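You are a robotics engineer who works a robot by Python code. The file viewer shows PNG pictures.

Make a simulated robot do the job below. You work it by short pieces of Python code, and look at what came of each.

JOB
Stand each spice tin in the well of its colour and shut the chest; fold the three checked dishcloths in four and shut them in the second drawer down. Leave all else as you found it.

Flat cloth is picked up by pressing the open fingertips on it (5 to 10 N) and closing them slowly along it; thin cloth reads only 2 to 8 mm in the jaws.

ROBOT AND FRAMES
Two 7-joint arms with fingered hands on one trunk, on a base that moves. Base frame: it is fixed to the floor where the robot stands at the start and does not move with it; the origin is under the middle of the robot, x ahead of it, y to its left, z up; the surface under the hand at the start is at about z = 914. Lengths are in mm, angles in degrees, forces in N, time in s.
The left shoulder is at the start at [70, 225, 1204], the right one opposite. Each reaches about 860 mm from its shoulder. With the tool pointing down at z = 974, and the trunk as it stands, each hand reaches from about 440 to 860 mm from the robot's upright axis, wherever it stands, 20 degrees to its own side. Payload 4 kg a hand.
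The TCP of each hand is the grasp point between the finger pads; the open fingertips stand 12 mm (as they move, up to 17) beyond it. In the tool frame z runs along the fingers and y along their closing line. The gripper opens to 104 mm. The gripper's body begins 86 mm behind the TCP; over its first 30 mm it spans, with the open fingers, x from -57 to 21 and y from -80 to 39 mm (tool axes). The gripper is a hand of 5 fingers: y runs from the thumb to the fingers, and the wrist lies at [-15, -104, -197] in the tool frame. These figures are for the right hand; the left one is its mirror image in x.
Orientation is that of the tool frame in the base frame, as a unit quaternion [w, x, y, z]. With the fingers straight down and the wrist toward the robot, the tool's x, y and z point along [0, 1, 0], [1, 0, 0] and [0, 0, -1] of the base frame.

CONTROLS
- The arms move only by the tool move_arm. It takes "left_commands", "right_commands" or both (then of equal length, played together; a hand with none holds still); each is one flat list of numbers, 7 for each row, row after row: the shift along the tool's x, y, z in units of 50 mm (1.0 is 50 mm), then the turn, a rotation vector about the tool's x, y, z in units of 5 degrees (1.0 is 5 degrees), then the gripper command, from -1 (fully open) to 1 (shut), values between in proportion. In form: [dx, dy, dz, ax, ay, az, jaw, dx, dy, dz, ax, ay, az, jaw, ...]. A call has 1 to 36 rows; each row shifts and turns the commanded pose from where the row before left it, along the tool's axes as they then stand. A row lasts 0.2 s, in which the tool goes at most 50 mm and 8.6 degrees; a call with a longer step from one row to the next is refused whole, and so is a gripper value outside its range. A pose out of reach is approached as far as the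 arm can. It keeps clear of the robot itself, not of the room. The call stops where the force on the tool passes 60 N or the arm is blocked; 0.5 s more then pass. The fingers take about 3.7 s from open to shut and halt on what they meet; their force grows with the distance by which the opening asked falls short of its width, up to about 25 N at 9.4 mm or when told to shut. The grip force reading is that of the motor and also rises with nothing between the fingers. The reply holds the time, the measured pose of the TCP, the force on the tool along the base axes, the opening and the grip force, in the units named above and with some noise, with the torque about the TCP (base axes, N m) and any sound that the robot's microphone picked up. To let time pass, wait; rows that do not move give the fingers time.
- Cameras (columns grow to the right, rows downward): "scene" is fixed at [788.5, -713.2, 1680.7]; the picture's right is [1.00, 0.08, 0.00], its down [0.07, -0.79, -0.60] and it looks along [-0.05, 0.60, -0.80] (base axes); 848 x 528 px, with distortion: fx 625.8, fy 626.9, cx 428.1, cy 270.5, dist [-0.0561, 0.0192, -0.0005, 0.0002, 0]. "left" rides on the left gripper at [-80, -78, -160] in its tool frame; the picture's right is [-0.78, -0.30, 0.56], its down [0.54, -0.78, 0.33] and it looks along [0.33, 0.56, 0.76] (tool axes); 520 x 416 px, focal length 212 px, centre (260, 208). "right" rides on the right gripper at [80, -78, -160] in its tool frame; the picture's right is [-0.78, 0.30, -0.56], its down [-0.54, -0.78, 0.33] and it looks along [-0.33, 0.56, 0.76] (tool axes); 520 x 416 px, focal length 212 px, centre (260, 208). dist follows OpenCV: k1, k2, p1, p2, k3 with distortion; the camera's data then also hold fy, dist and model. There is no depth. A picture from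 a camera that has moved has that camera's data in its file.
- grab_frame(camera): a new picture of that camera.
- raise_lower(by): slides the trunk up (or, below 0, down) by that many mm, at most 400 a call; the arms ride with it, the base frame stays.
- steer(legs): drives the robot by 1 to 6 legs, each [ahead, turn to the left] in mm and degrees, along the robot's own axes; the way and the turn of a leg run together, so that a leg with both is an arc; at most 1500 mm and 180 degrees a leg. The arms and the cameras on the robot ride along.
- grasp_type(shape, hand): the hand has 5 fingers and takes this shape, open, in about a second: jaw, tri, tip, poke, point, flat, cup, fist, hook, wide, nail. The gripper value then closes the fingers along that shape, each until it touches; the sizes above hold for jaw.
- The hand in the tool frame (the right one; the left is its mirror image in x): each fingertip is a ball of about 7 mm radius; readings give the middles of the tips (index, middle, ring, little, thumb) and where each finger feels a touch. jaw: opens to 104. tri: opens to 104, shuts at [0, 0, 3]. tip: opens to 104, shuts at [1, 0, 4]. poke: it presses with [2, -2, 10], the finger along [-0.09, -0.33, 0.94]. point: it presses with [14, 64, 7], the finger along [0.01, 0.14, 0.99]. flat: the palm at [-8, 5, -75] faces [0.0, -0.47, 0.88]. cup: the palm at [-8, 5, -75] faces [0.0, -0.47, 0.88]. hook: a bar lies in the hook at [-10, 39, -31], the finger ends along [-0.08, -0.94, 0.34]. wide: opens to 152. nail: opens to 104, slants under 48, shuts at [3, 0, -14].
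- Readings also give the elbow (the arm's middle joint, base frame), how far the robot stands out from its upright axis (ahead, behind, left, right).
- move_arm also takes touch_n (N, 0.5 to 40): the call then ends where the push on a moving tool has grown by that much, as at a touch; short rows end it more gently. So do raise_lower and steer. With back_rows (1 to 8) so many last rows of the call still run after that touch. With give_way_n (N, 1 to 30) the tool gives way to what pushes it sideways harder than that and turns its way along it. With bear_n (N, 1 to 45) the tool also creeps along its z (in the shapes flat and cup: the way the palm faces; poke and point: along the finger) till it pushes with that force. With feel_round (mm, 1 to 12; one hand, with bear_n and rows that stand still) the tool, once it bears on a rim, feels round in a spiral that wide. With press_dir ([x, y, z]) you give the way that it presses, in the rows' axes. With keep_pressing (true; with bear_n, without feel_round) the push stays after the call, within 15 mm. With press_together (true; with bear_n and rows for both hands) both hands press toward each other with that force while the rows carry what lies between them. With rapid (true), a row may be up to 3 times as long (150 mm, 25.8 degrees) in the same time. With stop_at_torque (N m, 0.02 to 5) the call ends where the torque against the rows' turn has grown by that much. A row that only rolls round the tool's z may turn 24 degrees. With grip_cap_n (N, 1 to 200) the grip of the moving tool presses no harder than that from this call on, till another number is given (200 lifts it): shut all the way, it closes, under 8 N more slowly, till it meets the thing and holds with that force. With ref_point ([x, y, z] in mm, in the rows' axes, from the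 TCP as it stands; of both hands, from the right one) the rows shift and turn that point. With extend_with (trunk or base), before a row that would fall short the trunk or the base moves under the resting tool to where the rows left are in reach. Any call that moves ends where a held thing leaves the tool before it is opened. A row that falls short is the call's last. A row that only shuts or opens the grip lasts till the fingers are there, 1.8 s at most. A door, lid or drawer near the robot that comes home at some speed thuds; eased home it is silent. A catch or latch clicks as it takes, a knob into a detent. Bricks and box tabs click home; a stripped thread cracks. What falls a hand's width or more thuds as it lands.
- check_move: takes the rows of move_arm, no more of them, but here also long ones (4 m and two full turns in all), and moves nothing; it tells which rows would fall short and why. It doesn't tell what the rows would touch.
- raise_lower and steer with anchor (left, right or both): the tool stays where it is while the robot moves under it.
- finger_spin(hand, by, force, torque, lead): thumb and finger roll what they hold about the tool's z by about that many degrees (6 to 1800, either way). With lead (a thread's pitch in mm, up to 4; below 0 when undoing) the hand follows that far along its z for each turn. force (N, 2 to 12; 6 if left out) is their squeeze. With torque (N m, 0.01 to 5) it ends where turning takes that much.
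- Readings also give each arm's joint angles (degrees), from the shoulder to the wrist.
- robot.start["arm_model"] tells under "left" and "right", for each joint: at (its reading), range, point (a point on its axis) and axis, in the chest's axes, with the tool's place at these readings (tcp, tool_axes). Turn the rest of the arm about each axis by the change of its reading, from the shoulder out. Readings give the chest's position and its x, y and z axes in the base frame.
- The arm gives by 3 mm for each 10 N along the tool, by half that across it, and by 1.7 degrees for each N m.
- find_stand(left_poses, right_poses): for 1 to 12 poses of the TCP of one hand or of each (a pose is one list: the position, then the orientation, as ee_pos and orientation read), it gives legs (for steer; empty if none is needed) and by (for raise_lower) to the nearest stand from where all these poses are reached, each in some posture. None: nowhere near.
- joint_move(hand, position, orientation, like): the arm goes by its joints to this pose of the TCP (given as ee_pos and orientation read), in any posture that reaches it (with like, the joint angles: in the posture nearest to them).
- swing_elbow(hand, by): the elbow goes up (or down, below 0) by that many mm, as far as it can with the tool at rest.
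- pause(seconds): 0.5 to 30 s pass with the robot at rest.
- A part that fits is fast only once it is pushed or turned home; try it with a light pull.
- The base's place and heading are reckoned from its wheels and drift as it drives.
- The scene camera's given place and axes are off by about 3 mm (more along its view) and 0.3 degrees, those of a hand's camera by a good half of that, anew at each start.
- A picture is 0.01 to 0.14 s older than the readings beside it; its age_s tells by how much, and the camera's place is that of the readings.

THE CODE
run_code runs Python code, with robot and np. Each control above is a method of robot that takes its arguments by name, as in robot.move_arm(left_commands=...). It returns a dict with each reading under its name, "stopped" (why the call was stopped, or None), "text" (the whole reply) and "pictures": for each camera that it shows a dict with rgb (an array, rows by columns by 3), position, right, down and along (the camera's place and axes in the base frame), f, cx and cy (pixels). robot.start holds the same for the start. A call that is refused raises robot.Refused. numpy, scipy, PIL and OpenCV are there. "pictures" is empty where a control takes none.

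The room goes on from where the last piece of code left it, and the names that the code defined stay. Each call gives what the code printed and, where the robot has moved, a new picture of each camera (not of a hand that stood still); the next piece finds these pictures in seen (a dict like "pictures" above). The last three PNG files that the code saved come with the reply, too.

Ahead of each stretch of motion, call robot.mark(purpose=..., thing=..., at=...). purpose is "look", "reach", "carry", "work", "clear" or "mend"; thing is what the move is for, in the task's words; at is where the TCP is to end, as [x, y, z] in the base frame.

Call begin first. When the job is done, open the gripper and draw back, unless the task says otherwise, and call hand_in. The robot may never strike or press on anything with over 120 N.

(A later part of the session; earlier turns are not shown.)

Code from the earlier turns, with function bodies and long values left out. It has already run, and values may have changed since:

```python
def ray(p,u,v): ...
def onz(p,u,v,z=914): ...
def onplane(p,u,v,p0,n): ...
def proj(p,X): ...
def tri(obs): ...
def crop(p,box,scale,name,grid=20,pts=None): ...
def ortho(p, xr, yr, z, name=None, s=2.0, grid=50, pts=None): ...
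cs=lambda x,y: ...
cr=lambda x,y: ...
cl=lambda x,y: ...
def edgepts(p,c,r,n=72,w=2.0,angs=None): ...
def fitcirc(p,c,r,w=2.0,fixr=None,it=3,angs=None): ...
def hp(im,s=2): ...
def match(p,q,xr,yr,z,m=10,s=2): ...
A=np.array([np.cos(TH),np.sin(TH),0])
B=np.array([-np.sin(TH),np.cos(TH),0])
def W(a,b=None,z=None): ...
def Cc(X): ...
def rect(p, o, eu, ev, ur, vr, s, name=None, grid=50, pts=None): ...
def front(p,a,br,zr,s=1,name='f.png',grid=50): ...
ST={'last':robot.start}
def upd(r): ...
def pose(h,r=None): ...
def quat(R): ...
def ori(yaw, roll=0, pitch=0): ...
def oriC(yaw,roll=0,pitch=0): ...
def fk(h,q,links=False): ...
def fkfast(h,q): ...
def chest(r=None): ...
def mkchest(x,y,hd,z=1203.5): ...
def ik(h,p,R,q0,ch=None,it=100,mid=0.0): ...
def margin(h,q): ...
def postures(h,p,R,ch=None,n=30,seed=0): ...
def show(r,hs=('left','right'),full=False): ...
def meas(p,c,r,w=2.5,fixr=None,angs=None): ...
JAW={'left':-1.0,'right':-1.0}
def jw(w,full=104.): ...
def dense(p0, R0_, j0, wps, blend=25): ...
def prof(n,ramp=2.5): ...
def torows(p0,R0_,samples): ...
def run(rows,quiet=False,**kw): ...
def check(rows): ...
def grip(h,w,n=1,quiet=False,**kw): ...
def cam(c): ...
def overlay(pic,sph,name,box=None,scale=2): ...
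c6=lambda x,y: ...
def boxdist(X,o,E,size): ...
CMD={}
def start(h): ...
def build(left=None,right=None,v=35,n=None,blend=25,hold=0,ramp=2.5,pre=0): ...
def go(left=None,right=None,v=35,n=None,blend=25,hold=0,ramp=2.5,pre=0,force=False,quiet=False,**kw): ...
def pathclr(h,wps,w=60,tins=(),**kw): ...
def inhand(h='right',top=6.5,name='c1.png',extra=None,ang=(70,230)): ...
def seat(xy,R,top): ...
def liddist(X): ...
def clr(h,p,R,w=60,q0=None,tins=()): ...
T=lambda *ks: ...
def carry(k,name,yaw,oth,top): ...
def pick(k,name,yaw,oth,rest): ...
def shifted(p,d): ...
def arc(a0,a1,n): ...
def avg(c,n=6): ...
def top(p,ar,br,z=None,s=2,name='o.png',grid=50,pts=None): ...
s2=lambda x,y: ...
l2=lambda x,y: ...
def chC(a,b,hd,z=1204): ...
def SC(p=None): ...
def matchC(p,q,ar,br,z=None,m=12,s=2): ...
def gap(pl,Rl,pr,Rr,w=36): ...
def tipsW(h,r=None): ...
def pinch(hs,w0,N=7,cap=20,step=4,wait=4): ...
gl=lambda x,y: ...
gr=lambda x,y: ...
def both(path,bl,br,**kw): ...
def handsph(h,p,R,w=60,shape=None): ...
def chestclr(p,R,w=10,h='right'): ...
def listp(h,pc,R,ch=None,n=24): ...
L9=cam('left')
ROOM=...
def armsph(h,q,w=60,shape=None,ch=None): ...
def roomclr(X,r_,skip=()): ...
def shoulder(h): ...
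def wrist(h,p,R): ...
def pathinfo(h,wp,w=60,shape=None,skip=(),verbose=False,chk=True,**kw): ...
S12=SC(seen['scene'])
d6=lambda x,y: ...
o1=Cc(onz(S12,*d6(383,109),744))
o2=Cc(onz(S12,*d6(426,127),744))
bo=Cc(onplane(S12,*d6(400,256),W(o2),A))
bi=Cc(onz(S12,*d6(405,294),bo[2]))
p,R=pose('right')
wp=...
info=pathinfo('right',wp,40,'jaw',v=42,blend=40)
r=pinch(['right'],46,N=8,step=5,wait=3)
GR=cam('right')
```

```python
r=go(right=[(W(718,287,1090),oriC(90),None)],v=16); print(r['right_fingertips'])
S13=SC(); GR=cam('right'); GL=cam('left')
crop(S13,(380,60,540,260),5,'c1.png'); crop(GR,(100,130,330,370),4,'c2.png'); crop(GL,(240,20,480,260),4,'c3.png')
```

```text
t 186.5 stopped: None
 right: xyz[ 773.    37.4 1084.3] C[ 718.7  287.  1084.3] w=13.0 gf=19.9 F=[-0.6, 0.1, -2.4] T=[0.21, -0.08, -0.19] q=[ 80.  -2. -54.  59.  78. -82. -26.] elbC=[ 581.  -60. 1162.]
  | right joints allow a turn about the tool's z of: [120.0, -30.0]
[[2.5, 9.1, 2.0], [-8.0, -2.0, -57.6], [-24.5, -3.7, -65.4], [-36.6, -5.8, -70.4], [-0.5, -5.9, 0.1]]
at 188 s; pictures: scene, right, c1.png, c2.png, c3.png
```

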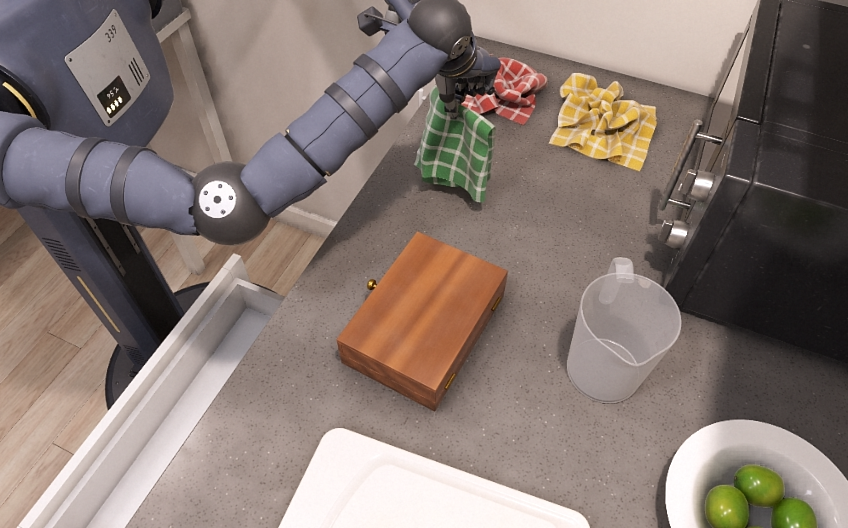

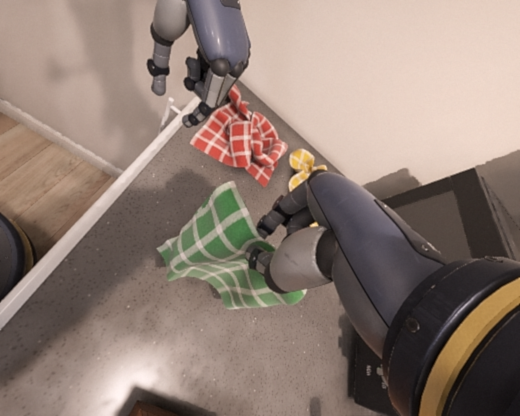

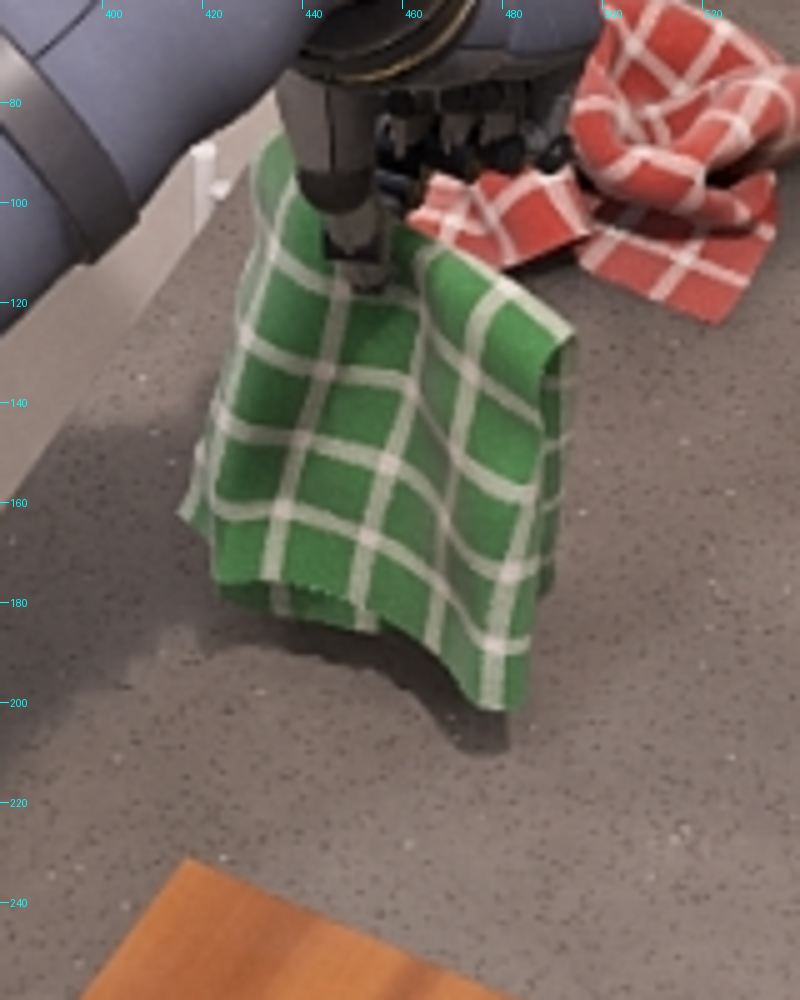

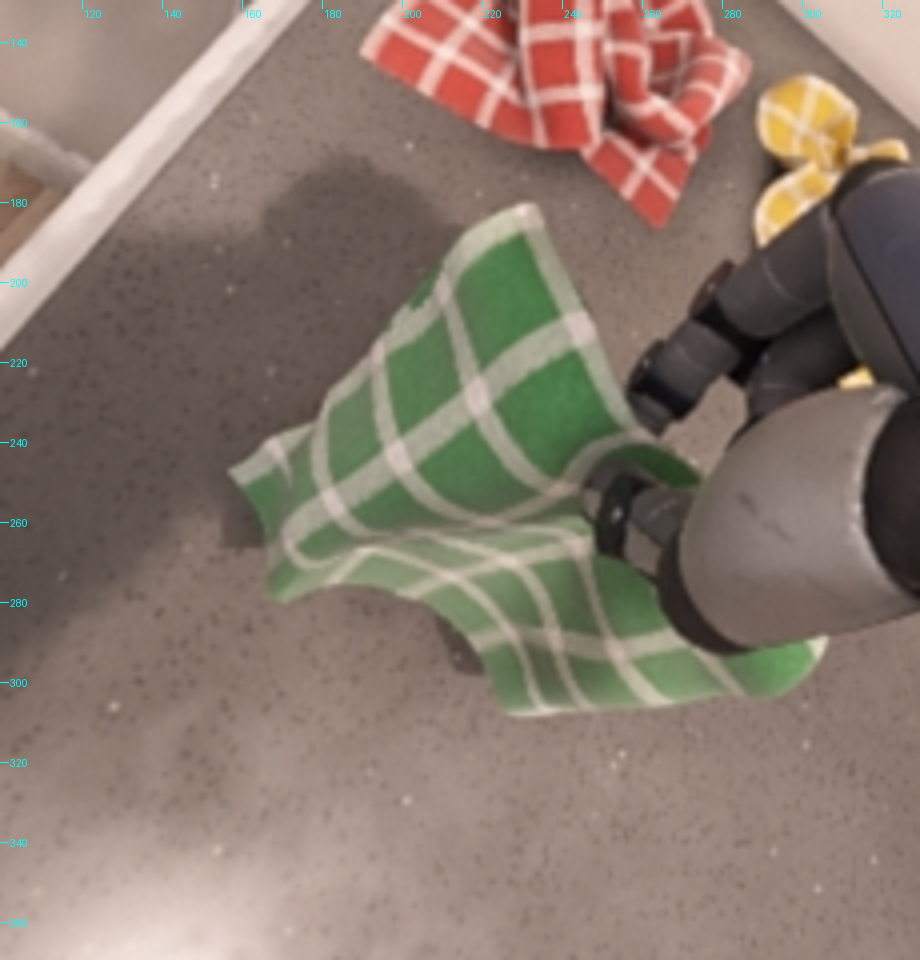

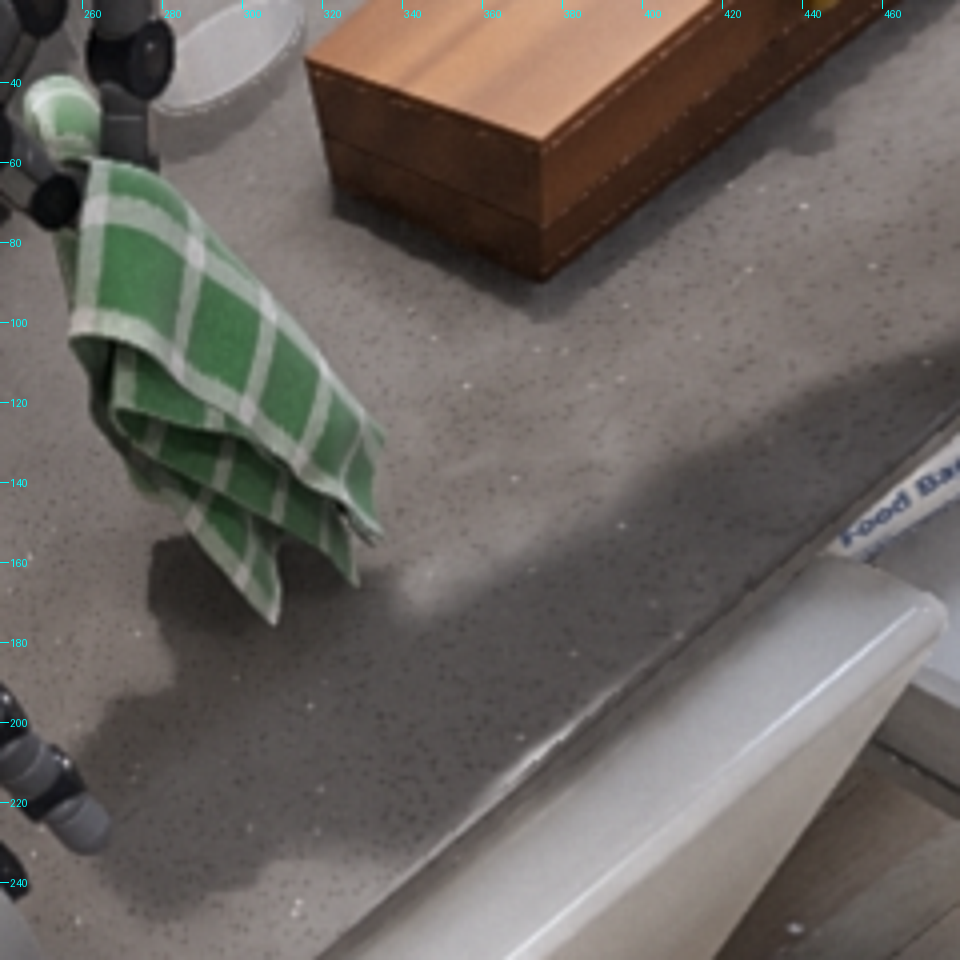

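```python
crop(GL,(400,80,520,260),6,'c1.png'); top(GL,(340,720),(-300,160),z=632,s=2,name='c2.png'); top(S13,(330,620),(-500,160),z=632,s=2,name='c3.png')
```

```text
at 188 s; pictures: c1.png, c2.png, c3.png
```

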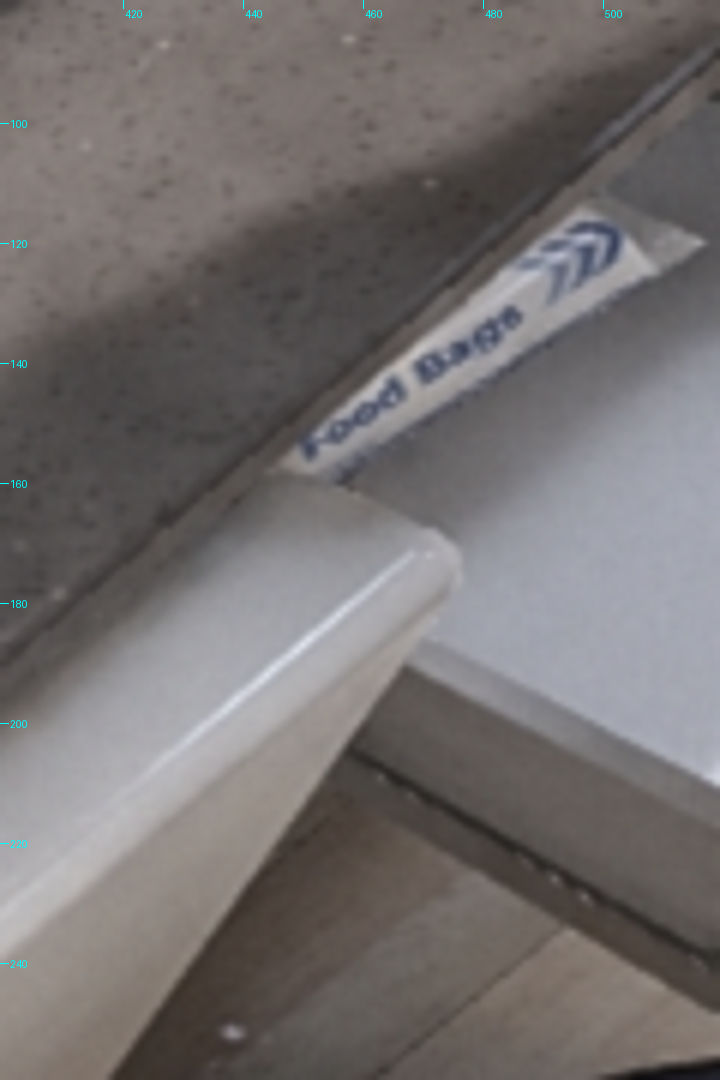

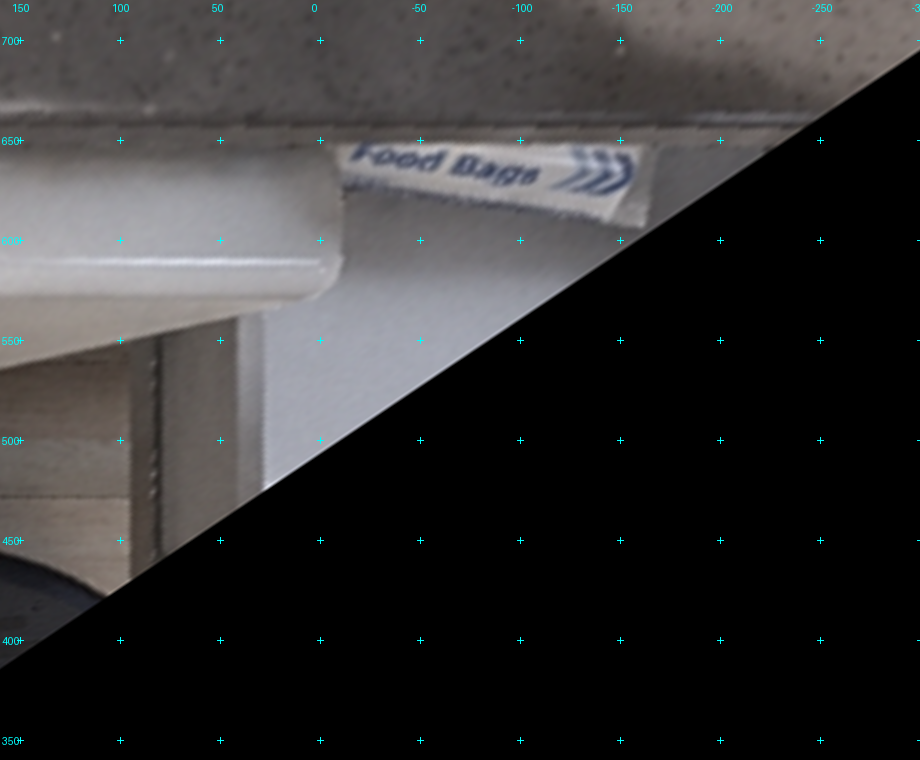

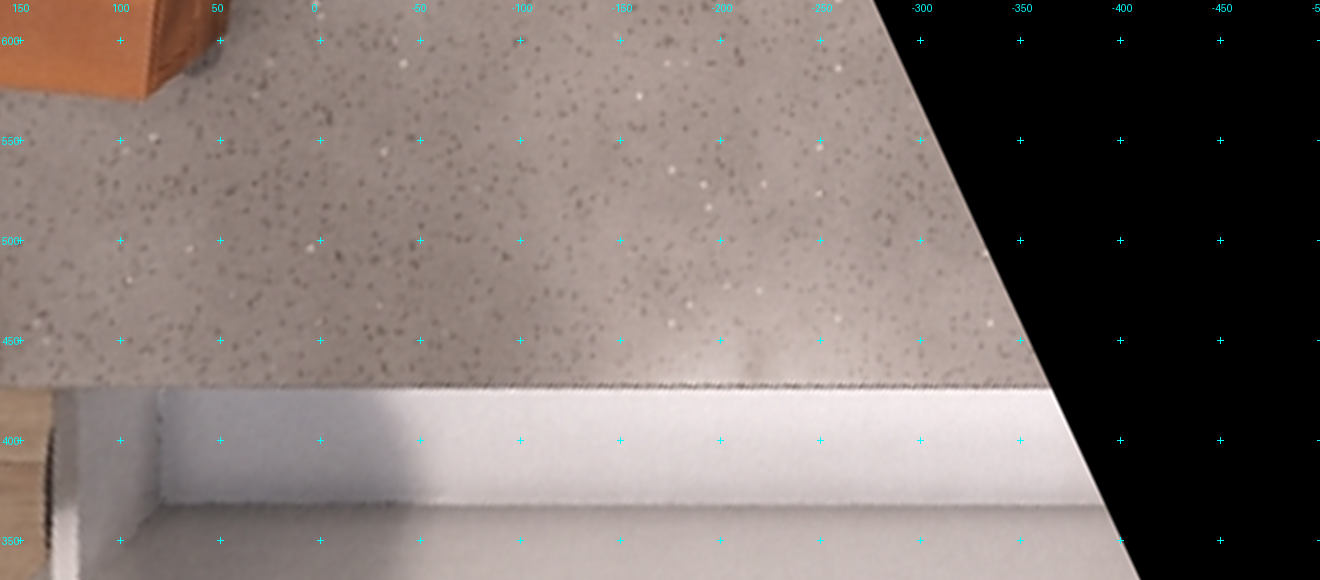

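```python
ZD=631.
Rc_=oriC(90,0,15); print(Cc(Rc_[:,2]))
wp=[(W(610,180,1092),Rc_,None),(W(487,75,1085),None,None),(W(478,50,910),None,None),(W(468,-70,830),None,None),(W(465,-165,800),None,None)]
info=pathinfo('right',wp,10,'tip',v=34,blend=50,verbose=True); print(info)
```

```text
[-0.  -0.3 -1. ]
[ 711.  279. 1085.] 0 [ 81.   0. -55.  63.  79. -82. -24.] [ 584.  -68. 1162.] {'counter': 159, 'cab': 174, 'fridge': 222, 'handles': 288, 'front2': 393, 'bar2': 465, 'sideL': 412, 'sideR': 525, 'inner': 423, 'chest': 162}
[ 694.  263. 1086.] 0 [ 80.   3. -57.  69.  79. -85. -20.] [ 587.  -85. 1161.] {'counter': 159, 'cab': 174, 'fridge': 219, 'handles': 287, 'front2': 392, 'bar2': 465, 'sideL': 403, 'sideR': 520, 'inner': 423, 'chest': 153}
[ 670.  239. 1088.] 0 [ 81.   7. -59.  77.  81. -88. -14.] [ 590. -105. 1162.] {'counter': 160, 'cab': 175, 'fridge': 215, 'handles': 288, 'front2': 393, 'bar2': 465, 'sideL': 393, 'sideR': 508, 'inner': 424, 'chest': 146}
[ 646.  216. 1089.] 0 [ 81.  10. -60.  85.  82. -90.  -9.] [ 592. -124. 1166.] {'counter': 161, 'cab': 176, 'fridge': 214, 'handles': 292, 'front2': 395, 'bar2': 467, 'sideL': 386, 'sideR': 501, 'inner': 427, 'chest': 147}
[ 622.  192. 1091.] 0 [ 83.  13. -62.  91.  85. -93.  -4.] [ 593. -141. 1172.] {'counter': 162, 'cab': 177, 'fridge': 215, 'handles': 298, 'front2': 397, 'bar2': 470, 'sideL': 381, 'sideR': 497, 'inner': 430, 'chest': 154}
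[ 597.  170. 1091.] 0 [ 83.  17. -63.  99.  87. -93.   0.] [ 593. -161. 1176.] {'counter': 162, 'cab': 177, 'fridge': 215, 'handles': 302, 'front2': 399, 'bar2': 470, 'sideL': 376, 'sideR': 489, 'inner': 431, 'chest': 167}
[ 572.  148. 1090.] 0 [ 83.  21. -64. 107.  89. -93.   4.] [ 591. -184. 1177.] {'counter': 161, 'cab': 179, 'fridge': 214, 'handles': 303, 'front2': 392, 'bar2': 471, 'sideL': 371, 'sideR': 478, 'inner': 417, 'chest': 184}
[ 546.  126. 1088.] 0 [ 84.  25. -64. 114.  91. -92.   8.] [ 587. -207. 1179.] {'counter': 163, 'cab': 184, 'fridge': 212, 'handles': 305, 'front2': 376, 'bar2': 471, 'sideL': 366, 'sideR': 470, 'inner': 402, 'chest': 199}
[ 521.  104. 1087.] 0 [ 84.  28. -64. 121.  93. -91.  12.] [ 582. -228. 1183.] {'counter': 168, 'cab': 193, 'fridge': 212, 'handles': 309, 'front2': 363, 'bar2': 472, 'sideL': 363, 'sideR': 464, 'inner': 389, 'chest': 215}
[ 501.   86. 1078.] 0 [ 84.  32. -64. 127.  94. -90.  15.] [ 577. -247. 1183.] {'counter': 169, 'cab': 195, 'fridge': 209, 'handles': 298, 'front2': 347, 'bar2': 460, 'sideL': 354, 'sideR': 457, 'inner': 374, 'chest': 223}
[ 489.   74. 1059.] 0 [ 82.  35. -66. 132.  92. -87.  16.] [ 570. -262. 1176.] {'counter': 158, 'cab': 186, 'fridge': 196, 'handles': 280, 'front2': 325, 'bar2': 435, 'sideL': 335, 'sideR': 445, 'inner': 352, 'chest': 221}
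[ 484.   67. 1030.] 0 [ 80.  37. -70. 134.  88. -85.  16.] [ 564. -275. 1162.] {'counter': 138, 'cab': 167, 'fridge': 172, 'handles': 254, 'front2': 296, 'bar2': 406, 'sideL': 305, 'sideR': 428, 'inner': 323, 'chest': 210}
[482.  62. 996.] 0 [ 76.  39. -74. 136.  82. -82.  15.] [ 556. -285. 1146.] {'counter': 116, 'cab': 147, 'fridge': 145, 'handles': 226, 'front2': 265, 'bar2': 376, 'sideL': 272, 'sideR': 409, 'inner': 291, 'chest': 199}
[481.  58. 963.] 0 [ 72.  41. -77. 136.  76. -79.  13.] [ 547. -294. 1129.] {'counter': 97, 'cab': 125, 'fridge': 122, 'handles': 201, 'front2': 235, 'bar2': 346, 'sideL': 239, 'sideR': 390, 'inner': 259, 'chest': 193}
[479.  50. 932.] 0 [ 68.  43. -81. 136.  71. -76.  12.] [ 536. -306. 1114.] {'counter': 74, 'cab': 104, 'fridge': 107, 'handles': 177, 'front2': 207, 'bar2': 317, 'sideL': 208, 'sideR': 372, 'inner': 230, 'chest': 187}
[477.  34. 906.] 0 [ 65.  46. -83. 137.  67. -73.   9.] [ 520. -324. 1104.] {'counter': 59, 'cab': 90, 'fridge': 99, 'handles': 154, 'front2': 184, 'bar2': 291, 'sideL': 184, 'sideR': 357, 'inner': 205, 'chest': 186}
[475.  11. 884.] 0 [ 61.  52. -84. 138.  64. -70.   5.] [ 499. -349. 1101.] {'counter': 53, 'cab': 83, 'fridge': 104, 'handles': 132, 'front2': 165, 'bar2': 266, 'sideL': 170, 'sideR': 348, 'inner': 185, 'chest': 186}
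[472. -17. 866.] 0 [ 58.  58. -85. 138.  62. -66.   1.] [ 473. -376. 1104.] {'counter': 51, 'cab': 82, 'fridge': 120, 'handles': 113, 'front2': 150, 'bar2': 243, 'sideL': 164, 'sideR': 346, 'inner': 168, 'chest': 185}
[470. -45. 847.] 0 [ 54.  64. -86. 138.  60. -62.  -4.] [ 447. -400. 1110.] {'counter': 49, 'cab': 78, 'fridge': 142, 'handles': 99, 'front2': 135, 'bar2': 222, 'sideL': 166, 'sideR': 350, 'inner': 152, 'chest': 185}
[468. -74. 832.] 0 [ 51.  69. -86. 138.  60. -57. -10.] [ 421. -420. 1122.] {'counter': 51, 'cab': 78, 'fridge': 167, 'handles': 78, 'front2': 124, 'bar2': 206, 'sideL': 174, 'sideR': 355, 'inner': 138, 'chest': 184}
[ 467. -105.  819.] 0 [ 48.  75. -86. 136.  62. -52. -17.] [ 397. -436. 1137.] {'counter': 52, 'cab': 79, 'fridge': 195, 'handles': 68, 'front2': 115, 'bar2': 196, 'sideL': 185, 'sideR': 330, 'inner': 128, 'chest': 184}
[ 466. -137.  809.] 0 [ 46.  81. -87. 135.  64. -47. -24.] [ 374. -449. 1154.] {'counter': 54, 'cab': 80, 'fridge': 225, 'handles': 64, 'front2': 109, 'bar2': 189, 'sideL': 203, 'sideR': 296, 'inner': 119, 'chest': 189}
[ 465. -157.  802.] 0 [ 44.  84. -86. 133.  67. -44. -29.] [ 361. -455. 1165.] {'counter': 55, 'cab': 81, 'fridge': 245, 'handles': 63, 'front2': 105, 'bar2': 184, 'sideL': 216, 'sideR': 275, 'inner': 114, 'chest': 194}
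[ 465. -165.  800.] 0 [ 42.  85. -85. 132.  68. -43. -31.] [ 356. -457. 1169.] {'counter': 56, 'cab': 81, 'fridge': 252, 'handles': 62, 'front2': 104, 'bar2': 182, 'sideL': 222, 'sideR': 267, 'inner': 113, 'chest': 197}
(24, 265, 568, {'counter': 49, 'cab': 78, 'fridge': 99, 'handles': 62, 'front2': 104, 'bar2': 182, 'sideL': 164, 'sideR': 267, 'inner': 113, 'chest': 146}, True)
at 188 s; pictures: scene
```

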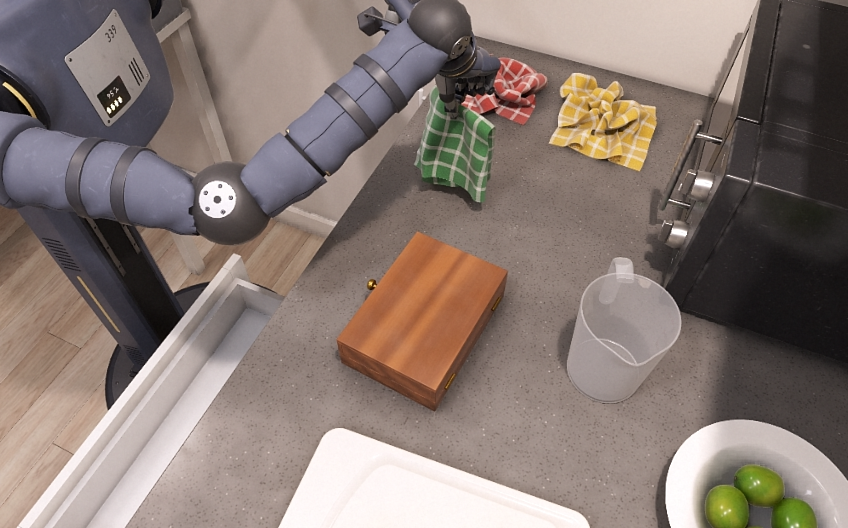

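```python
robot.mark(purpose='carry',thing='green dishcloth',at=list(map(float,W(465,20,646))))
wp=[(W(610,180,1093),Rc_,None),(W(482,75,1092),None,None),(W(476,50,910),None,None),(W(468,-70,830),None,None),(W(465,-165,802),None,None)]
r=go(right=wp,v=34,blend=45)
GR=cam('right'); top(GR,(340,680),(-400,160),z=632,s=2,name='c1.png')
```

```text
t 193.3 stopped: None
 right: xyz[ 384.5 -307.8  803.8] C[ 463.8 -165.8  803.8] w=12.8 gf=19.9 F=[-1.8, 0.4, -2.1] T=[0.22, -0.21, -0.11] q=[ 29.  85. -71. 133.  68. -45. -32.] elbC=[ 350. -458. 1166.]
  | right joints allow a turn about the tool's z of: [40.0, -210.0]
at 194 s; pictures: scene, right, c1.png
```

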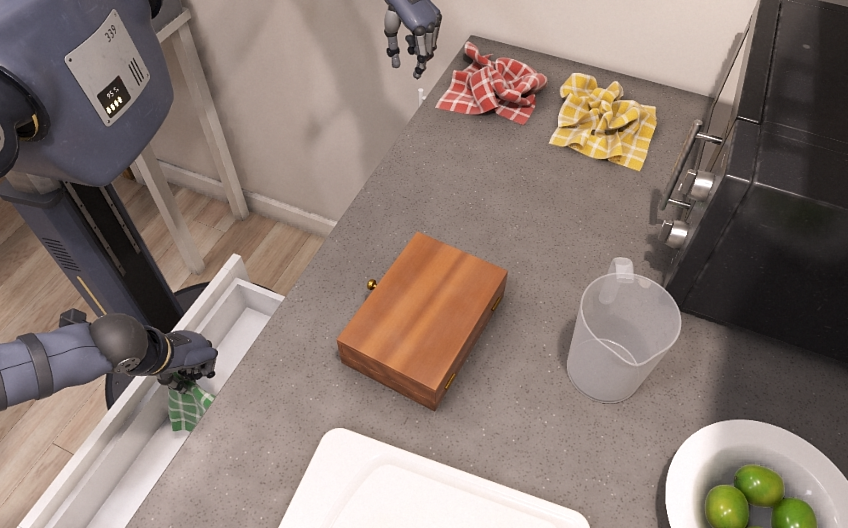

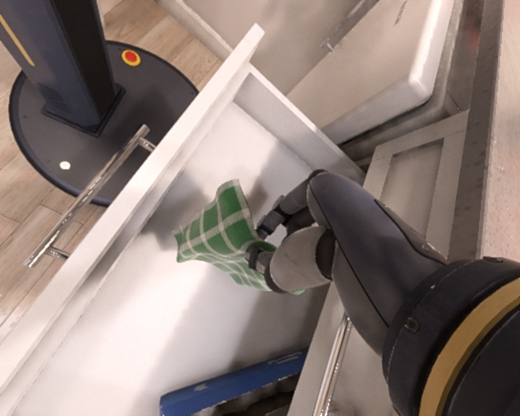

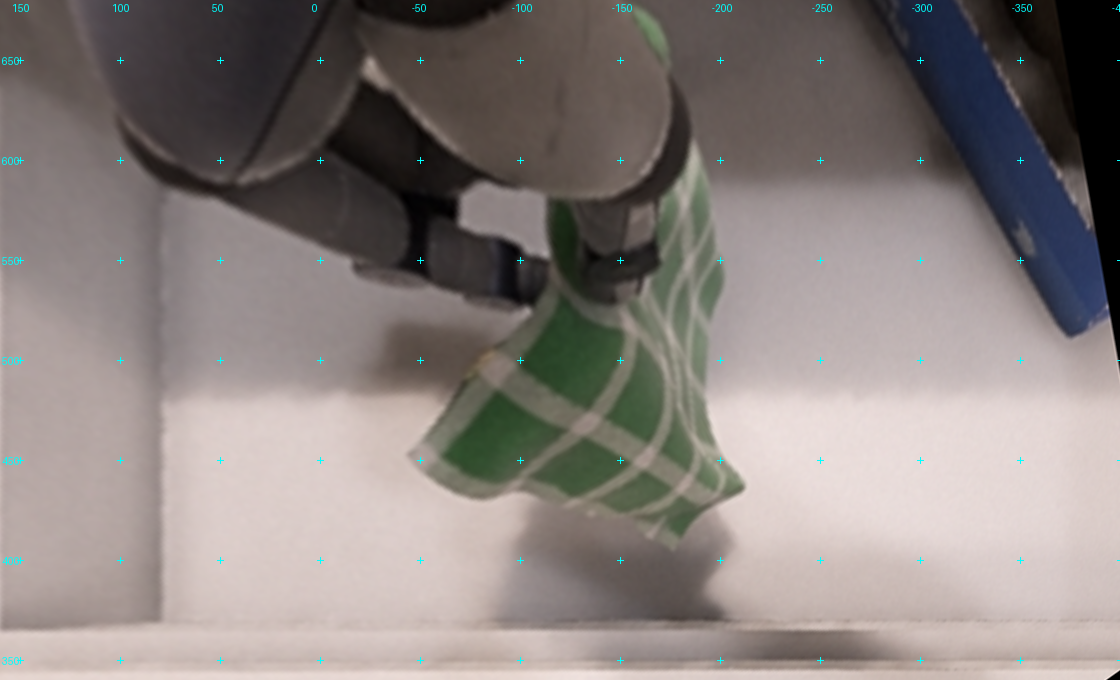

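```python
DG1=GR
wp=[(W(463,-150,784),Rc_,None),(W(463,-98,745),None,None),(W(463,-30,682),None,None),(W(463,-2,658),None,None),(W(463,12,650),None,None)]
print(pathinfo('right',wp,20,'tip',v=16,blend=15))
r=go(right=wp,v=16,blend=15)
GR=cam('right'); top(GR,(350,620),(-220,120),z=636,s=3,name='c1.png')
```

```text
(17, 295, 413, {'counter': 56, 'cab': 81, 'fridge': 79, 'handles': 53, 'front2': 72, 'bar2': 145, 'sideL': 11, 'sideR': 221, 'inner': 66, 'chest': 192}, True)
t 198.8 stopped: None
 right: xyz[ 440.4 -140.3  651.2] C[462.1  10.7 651.2] w=10.5 gf=20.0 F=[-0.9, 0.7, -1.9] T=[0.14, -0.18, -0.1] q=[ 25.  42. -78. 108.  39. -52. -13.] elbC=[ 410. -324.  971.]
  | right joints allow a turn about the tool's z of: [150.0, -200.0]
at 199 s; pictures: scene, right, c1.png
```

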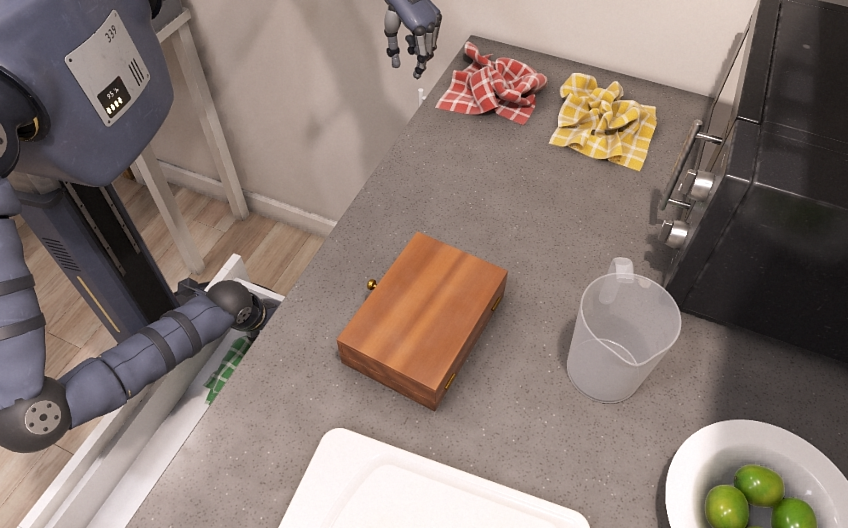

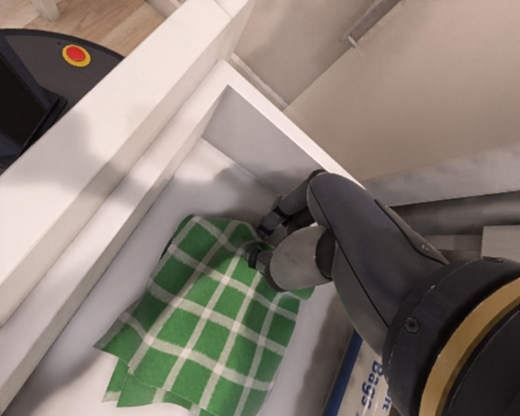

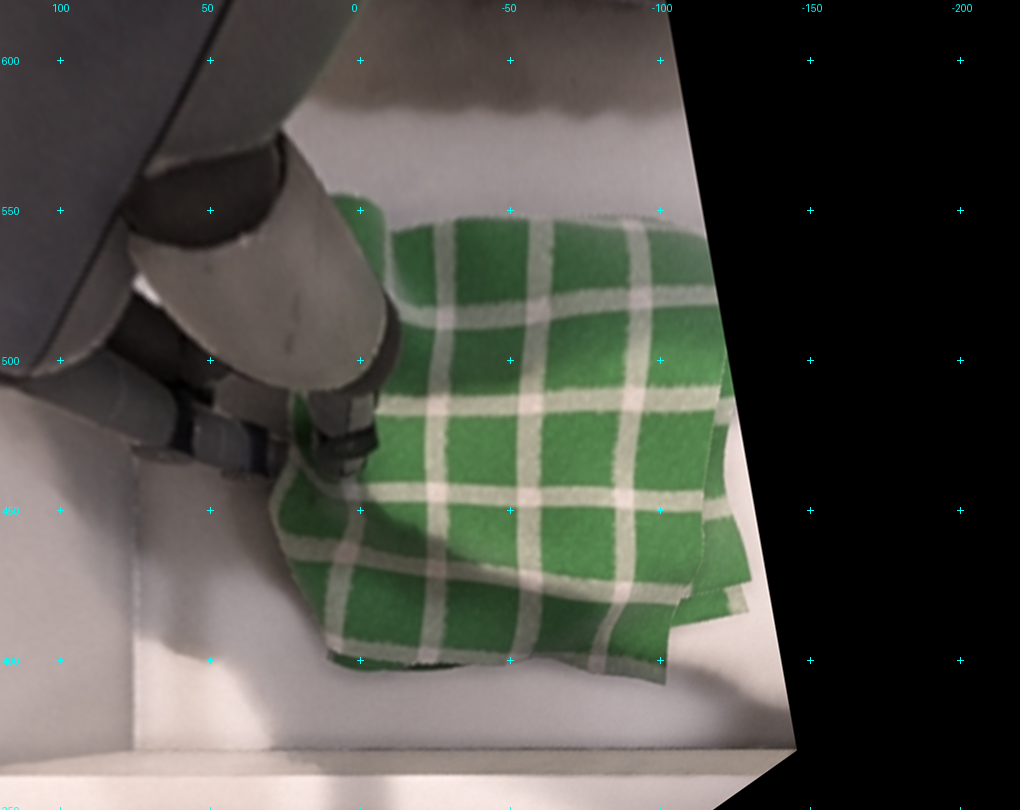

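```python
robot.mark(purpose='clear',thing='green dishcloth',at=list(map(float,W(465,-20,780))))
grip('right',24,quiet=True)
r=go(right=[(W(463,14,690),None,None),(W(468,-25,790),None,None)],v=25)
GR=cam('right'); top(GR,(350,620),(-220,120),z=636,s=3,name='c1.png'); DG2=GR; SG2=SC()
crop(SG2,(180,300,290,420),7,'c2.png',grid=10)
```

```text
t 202.6 stopped: None
 right: xyz[ 434.  -175.7  789.6] C[467.6 -24.8 789.6] w=25.2 gf=0.2 F=[-1.8, 1.7, -2.8] T=[-0.05, -0.3, -0.07] q=[ 32.  55. -71. 131.  50. -66.  -9.] elbC=[ 422. -378. 1036.]
  | right joints allow a turn about the tool's z of: [140.0, -220.0]
at 203 s; pictures: scene, right, c1.png, c2.png
```

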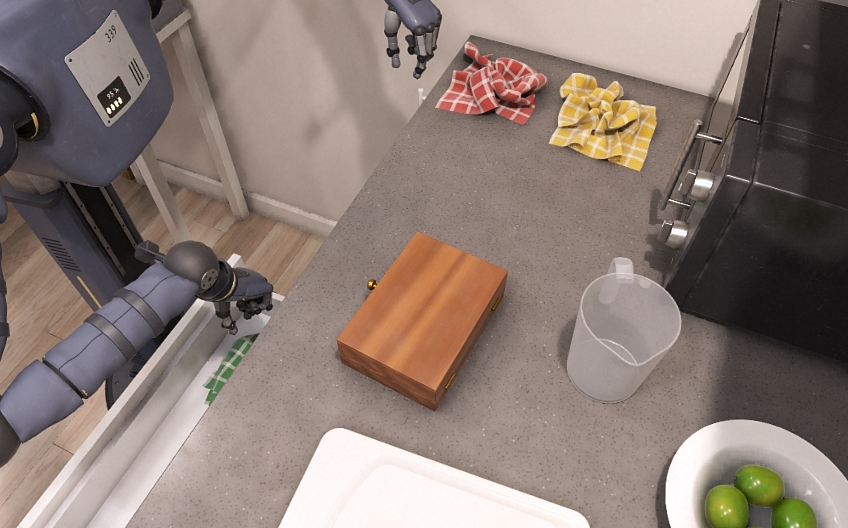

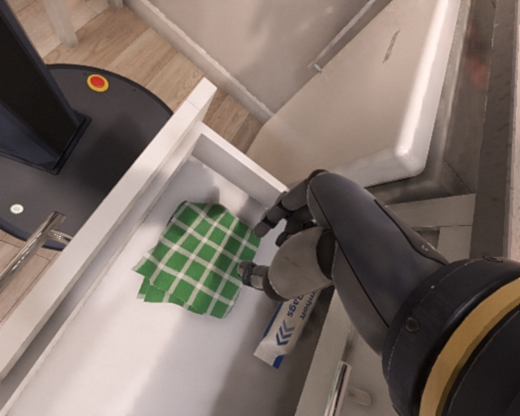

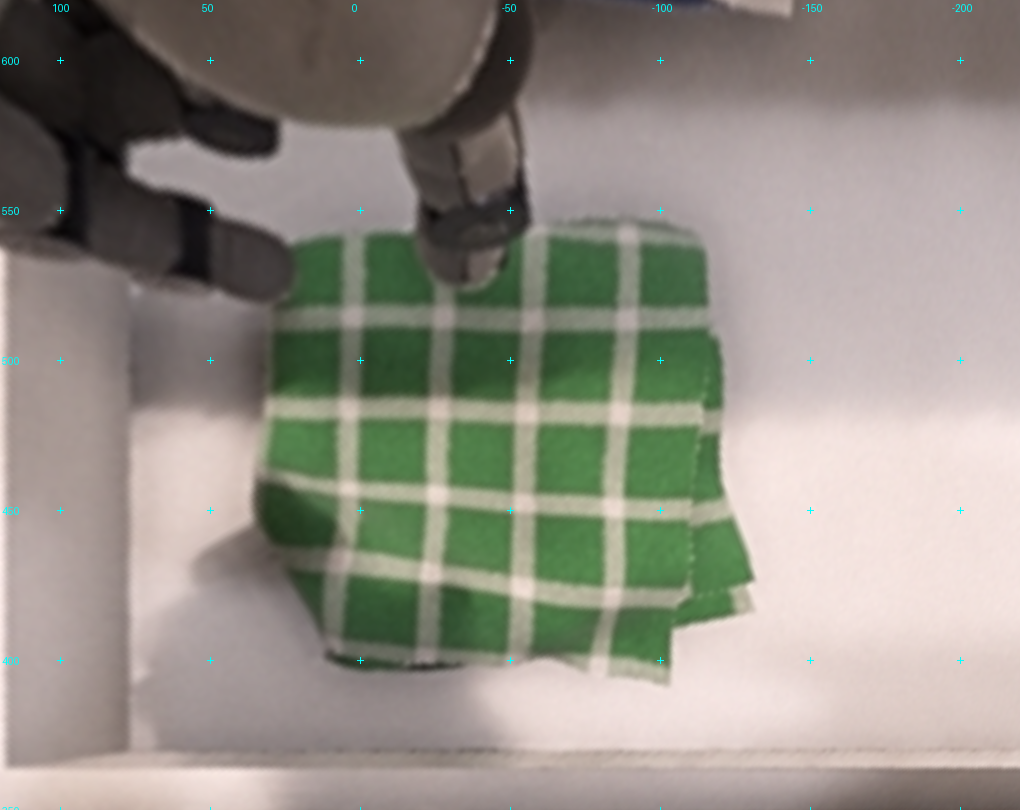

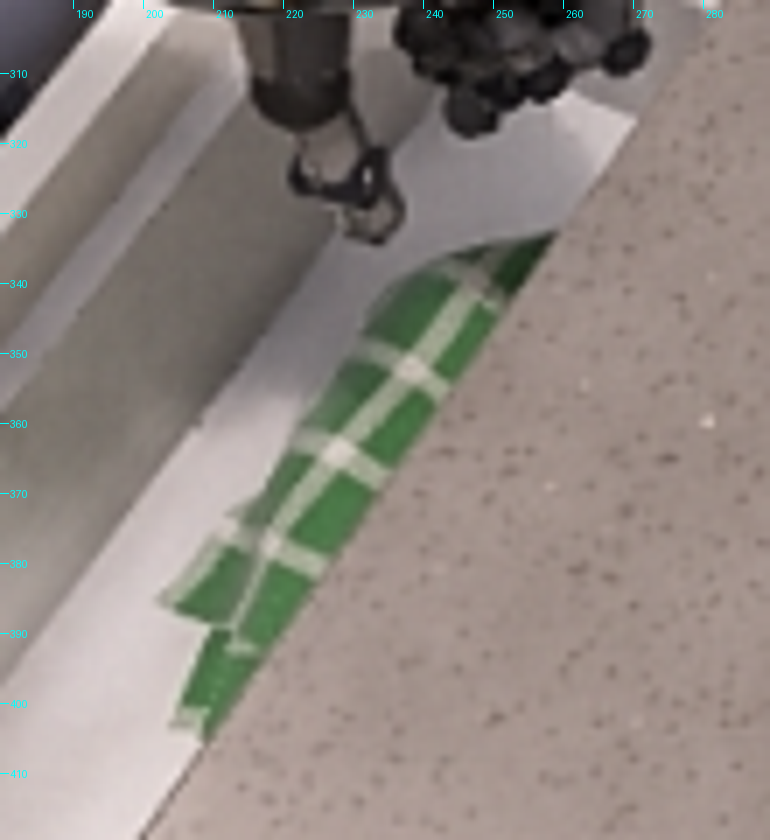

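```python
print(ST['last']['time_s'], Cc(pose('left')[0]), Cc(pose('right')[0]), JAW, CMD.keys())
Sa=SC(cam('scene')); La=cam('left')
crop(Sa,(425,25,565,135),7,'c1.png',grid=10); crop(La,(135,265,305,385),6,'c2.png',grid=10)
top(L9,(560,800),(440,740),s=3.5,name='c3.png',grid=20)
```

```text
202.6 [ 577.5  414.4 1037.5] [467.6 -24.8 789.6] {'left': 0.40384615384615385, 'right': 0.5384615384615384} dict_keys([])
at 203 s; pictures: c1.png, c2.png, c3.png
```

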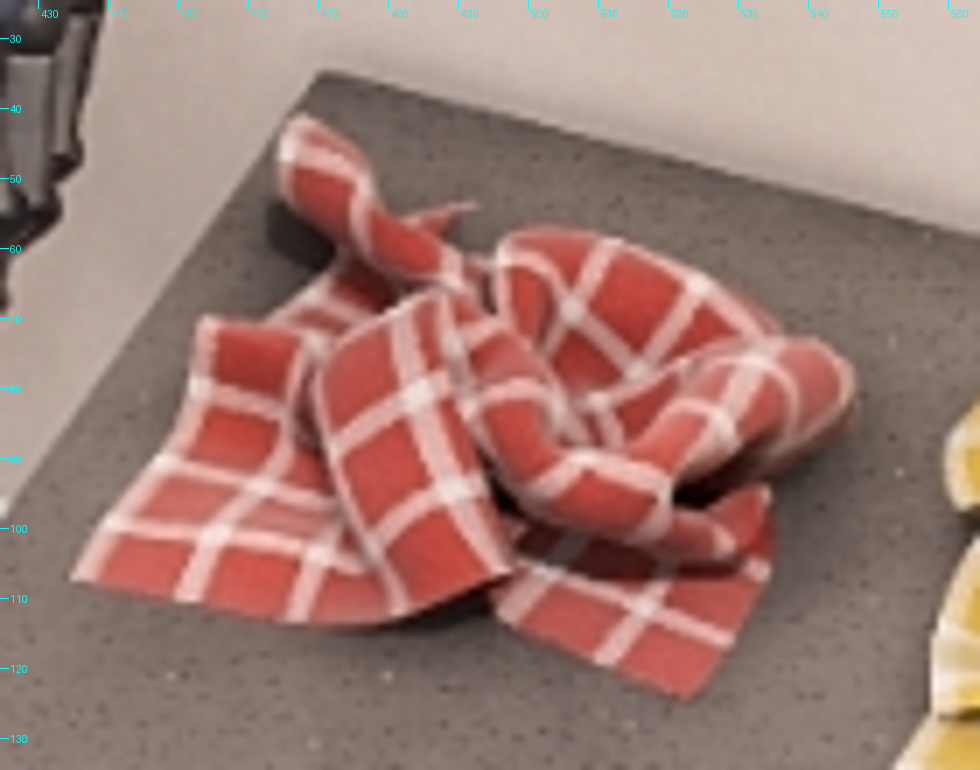

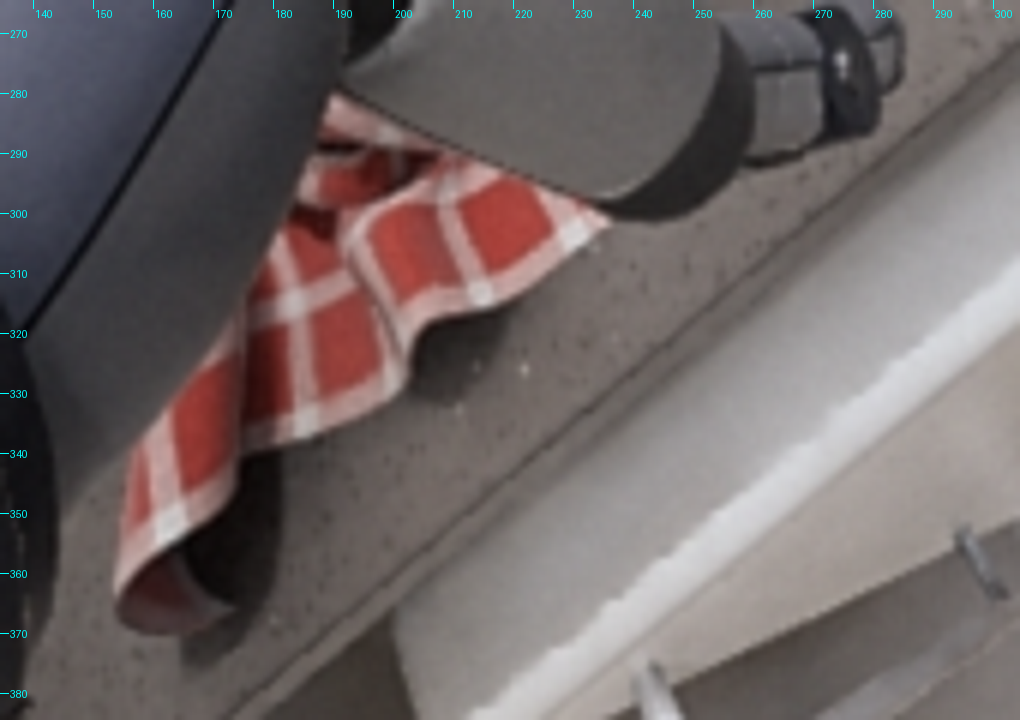

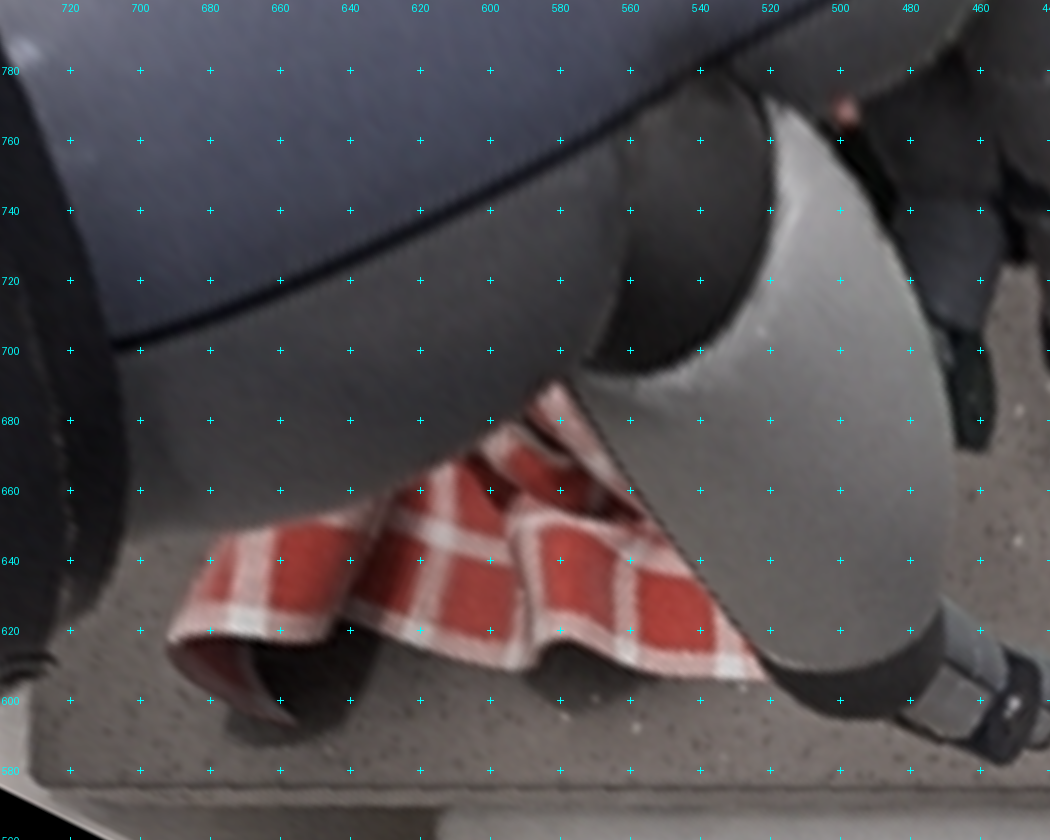

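```python
def gap(pl,Rl,pr,Rr,w=36):
    a,ra=handsph('left',pl,Rl,w);b,rb=handsph('right',pr,Rr,w)
    return float((np.linalg.norm(a[:,None]-b[None],axis=2)-ra[:,None]-rb[None]).min())
wr=[(W(478,45,900),None,jw(36)),(W(495,65,1010),oriC(75,0,10),None),(W(610,20,1035),oriC(40),None)]
RL1=oriC(-5,0)
wl=[(W(625,480,1000),RL1,jw(30)),(W(640,496,960),None,None),(W(640,496,931),None,None)]
info=pathinfo('right',wr,36,'tip',v=36,blend=50); print(info)
print('gap at the end of the slide',gap(W(700,232,926),RL1,W(610,20,1035),oriC(40)))
rows,_=build(left=wl+[(W(700,232,926),None,None)],v=30); assert check(rows) and info[-1]
robot.mark(purpose='reach',thing='red dishcloth',at=list(map(float,W(640,496,926))))
r=go(left=wl,right=wr,v=36,blend=40)
GL=cam('left'); pts=Cc(tipsW('left')[[0,4]]); print(pts)
top(GL,(570,800),(400,660),s=3.5,name='c1.png',grid=20,pts=pts)
```

```text
(15, 267, 298, {'counter': 46, 'cab': 75, 'fridge': 84, 'handles': 89, 'front2': 105, 'bar2': 195, 'sideL': 102, 'sideR': 278, 'inner': 112, 'chest': 99}, True)
gap at the end of the slide 78.01537732326764
t 206.0 stopped: None
 left: xyz[766.9 260.6 931.1] C[640.3 496.1 931.1] w=28.0 gf=0.0 F=[-0.6, 0.4, 0.3] T=[-0.05, -0.11, -0.03] q=[ 52.  69. -57. 105.  64. -55.  21.] elbC=[ 242.  618. 1132.]
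 right: xyz[ 583.8 -179.  1035.5] C[ 610.3   20.8 1035.5] w=36.0 gf=0.1 F=[-1.2, 0.8, -1.6] T=[0.16, -0.21, -0.22] q=[ 56.  46. -46. 134.  59. -91.  40.] elbC=[ 508. -330. 1086.]
  | left joints allow a turn about the tool's z of: [170.0, -150.0]
  | right joints allow a turn about the tool's z of: [150.0, -220.0]
[[663.  494.2 927.8]
 [617.6 498.2 928.2]]
at 206 s; pictures: scene, right, left, c1.png
```

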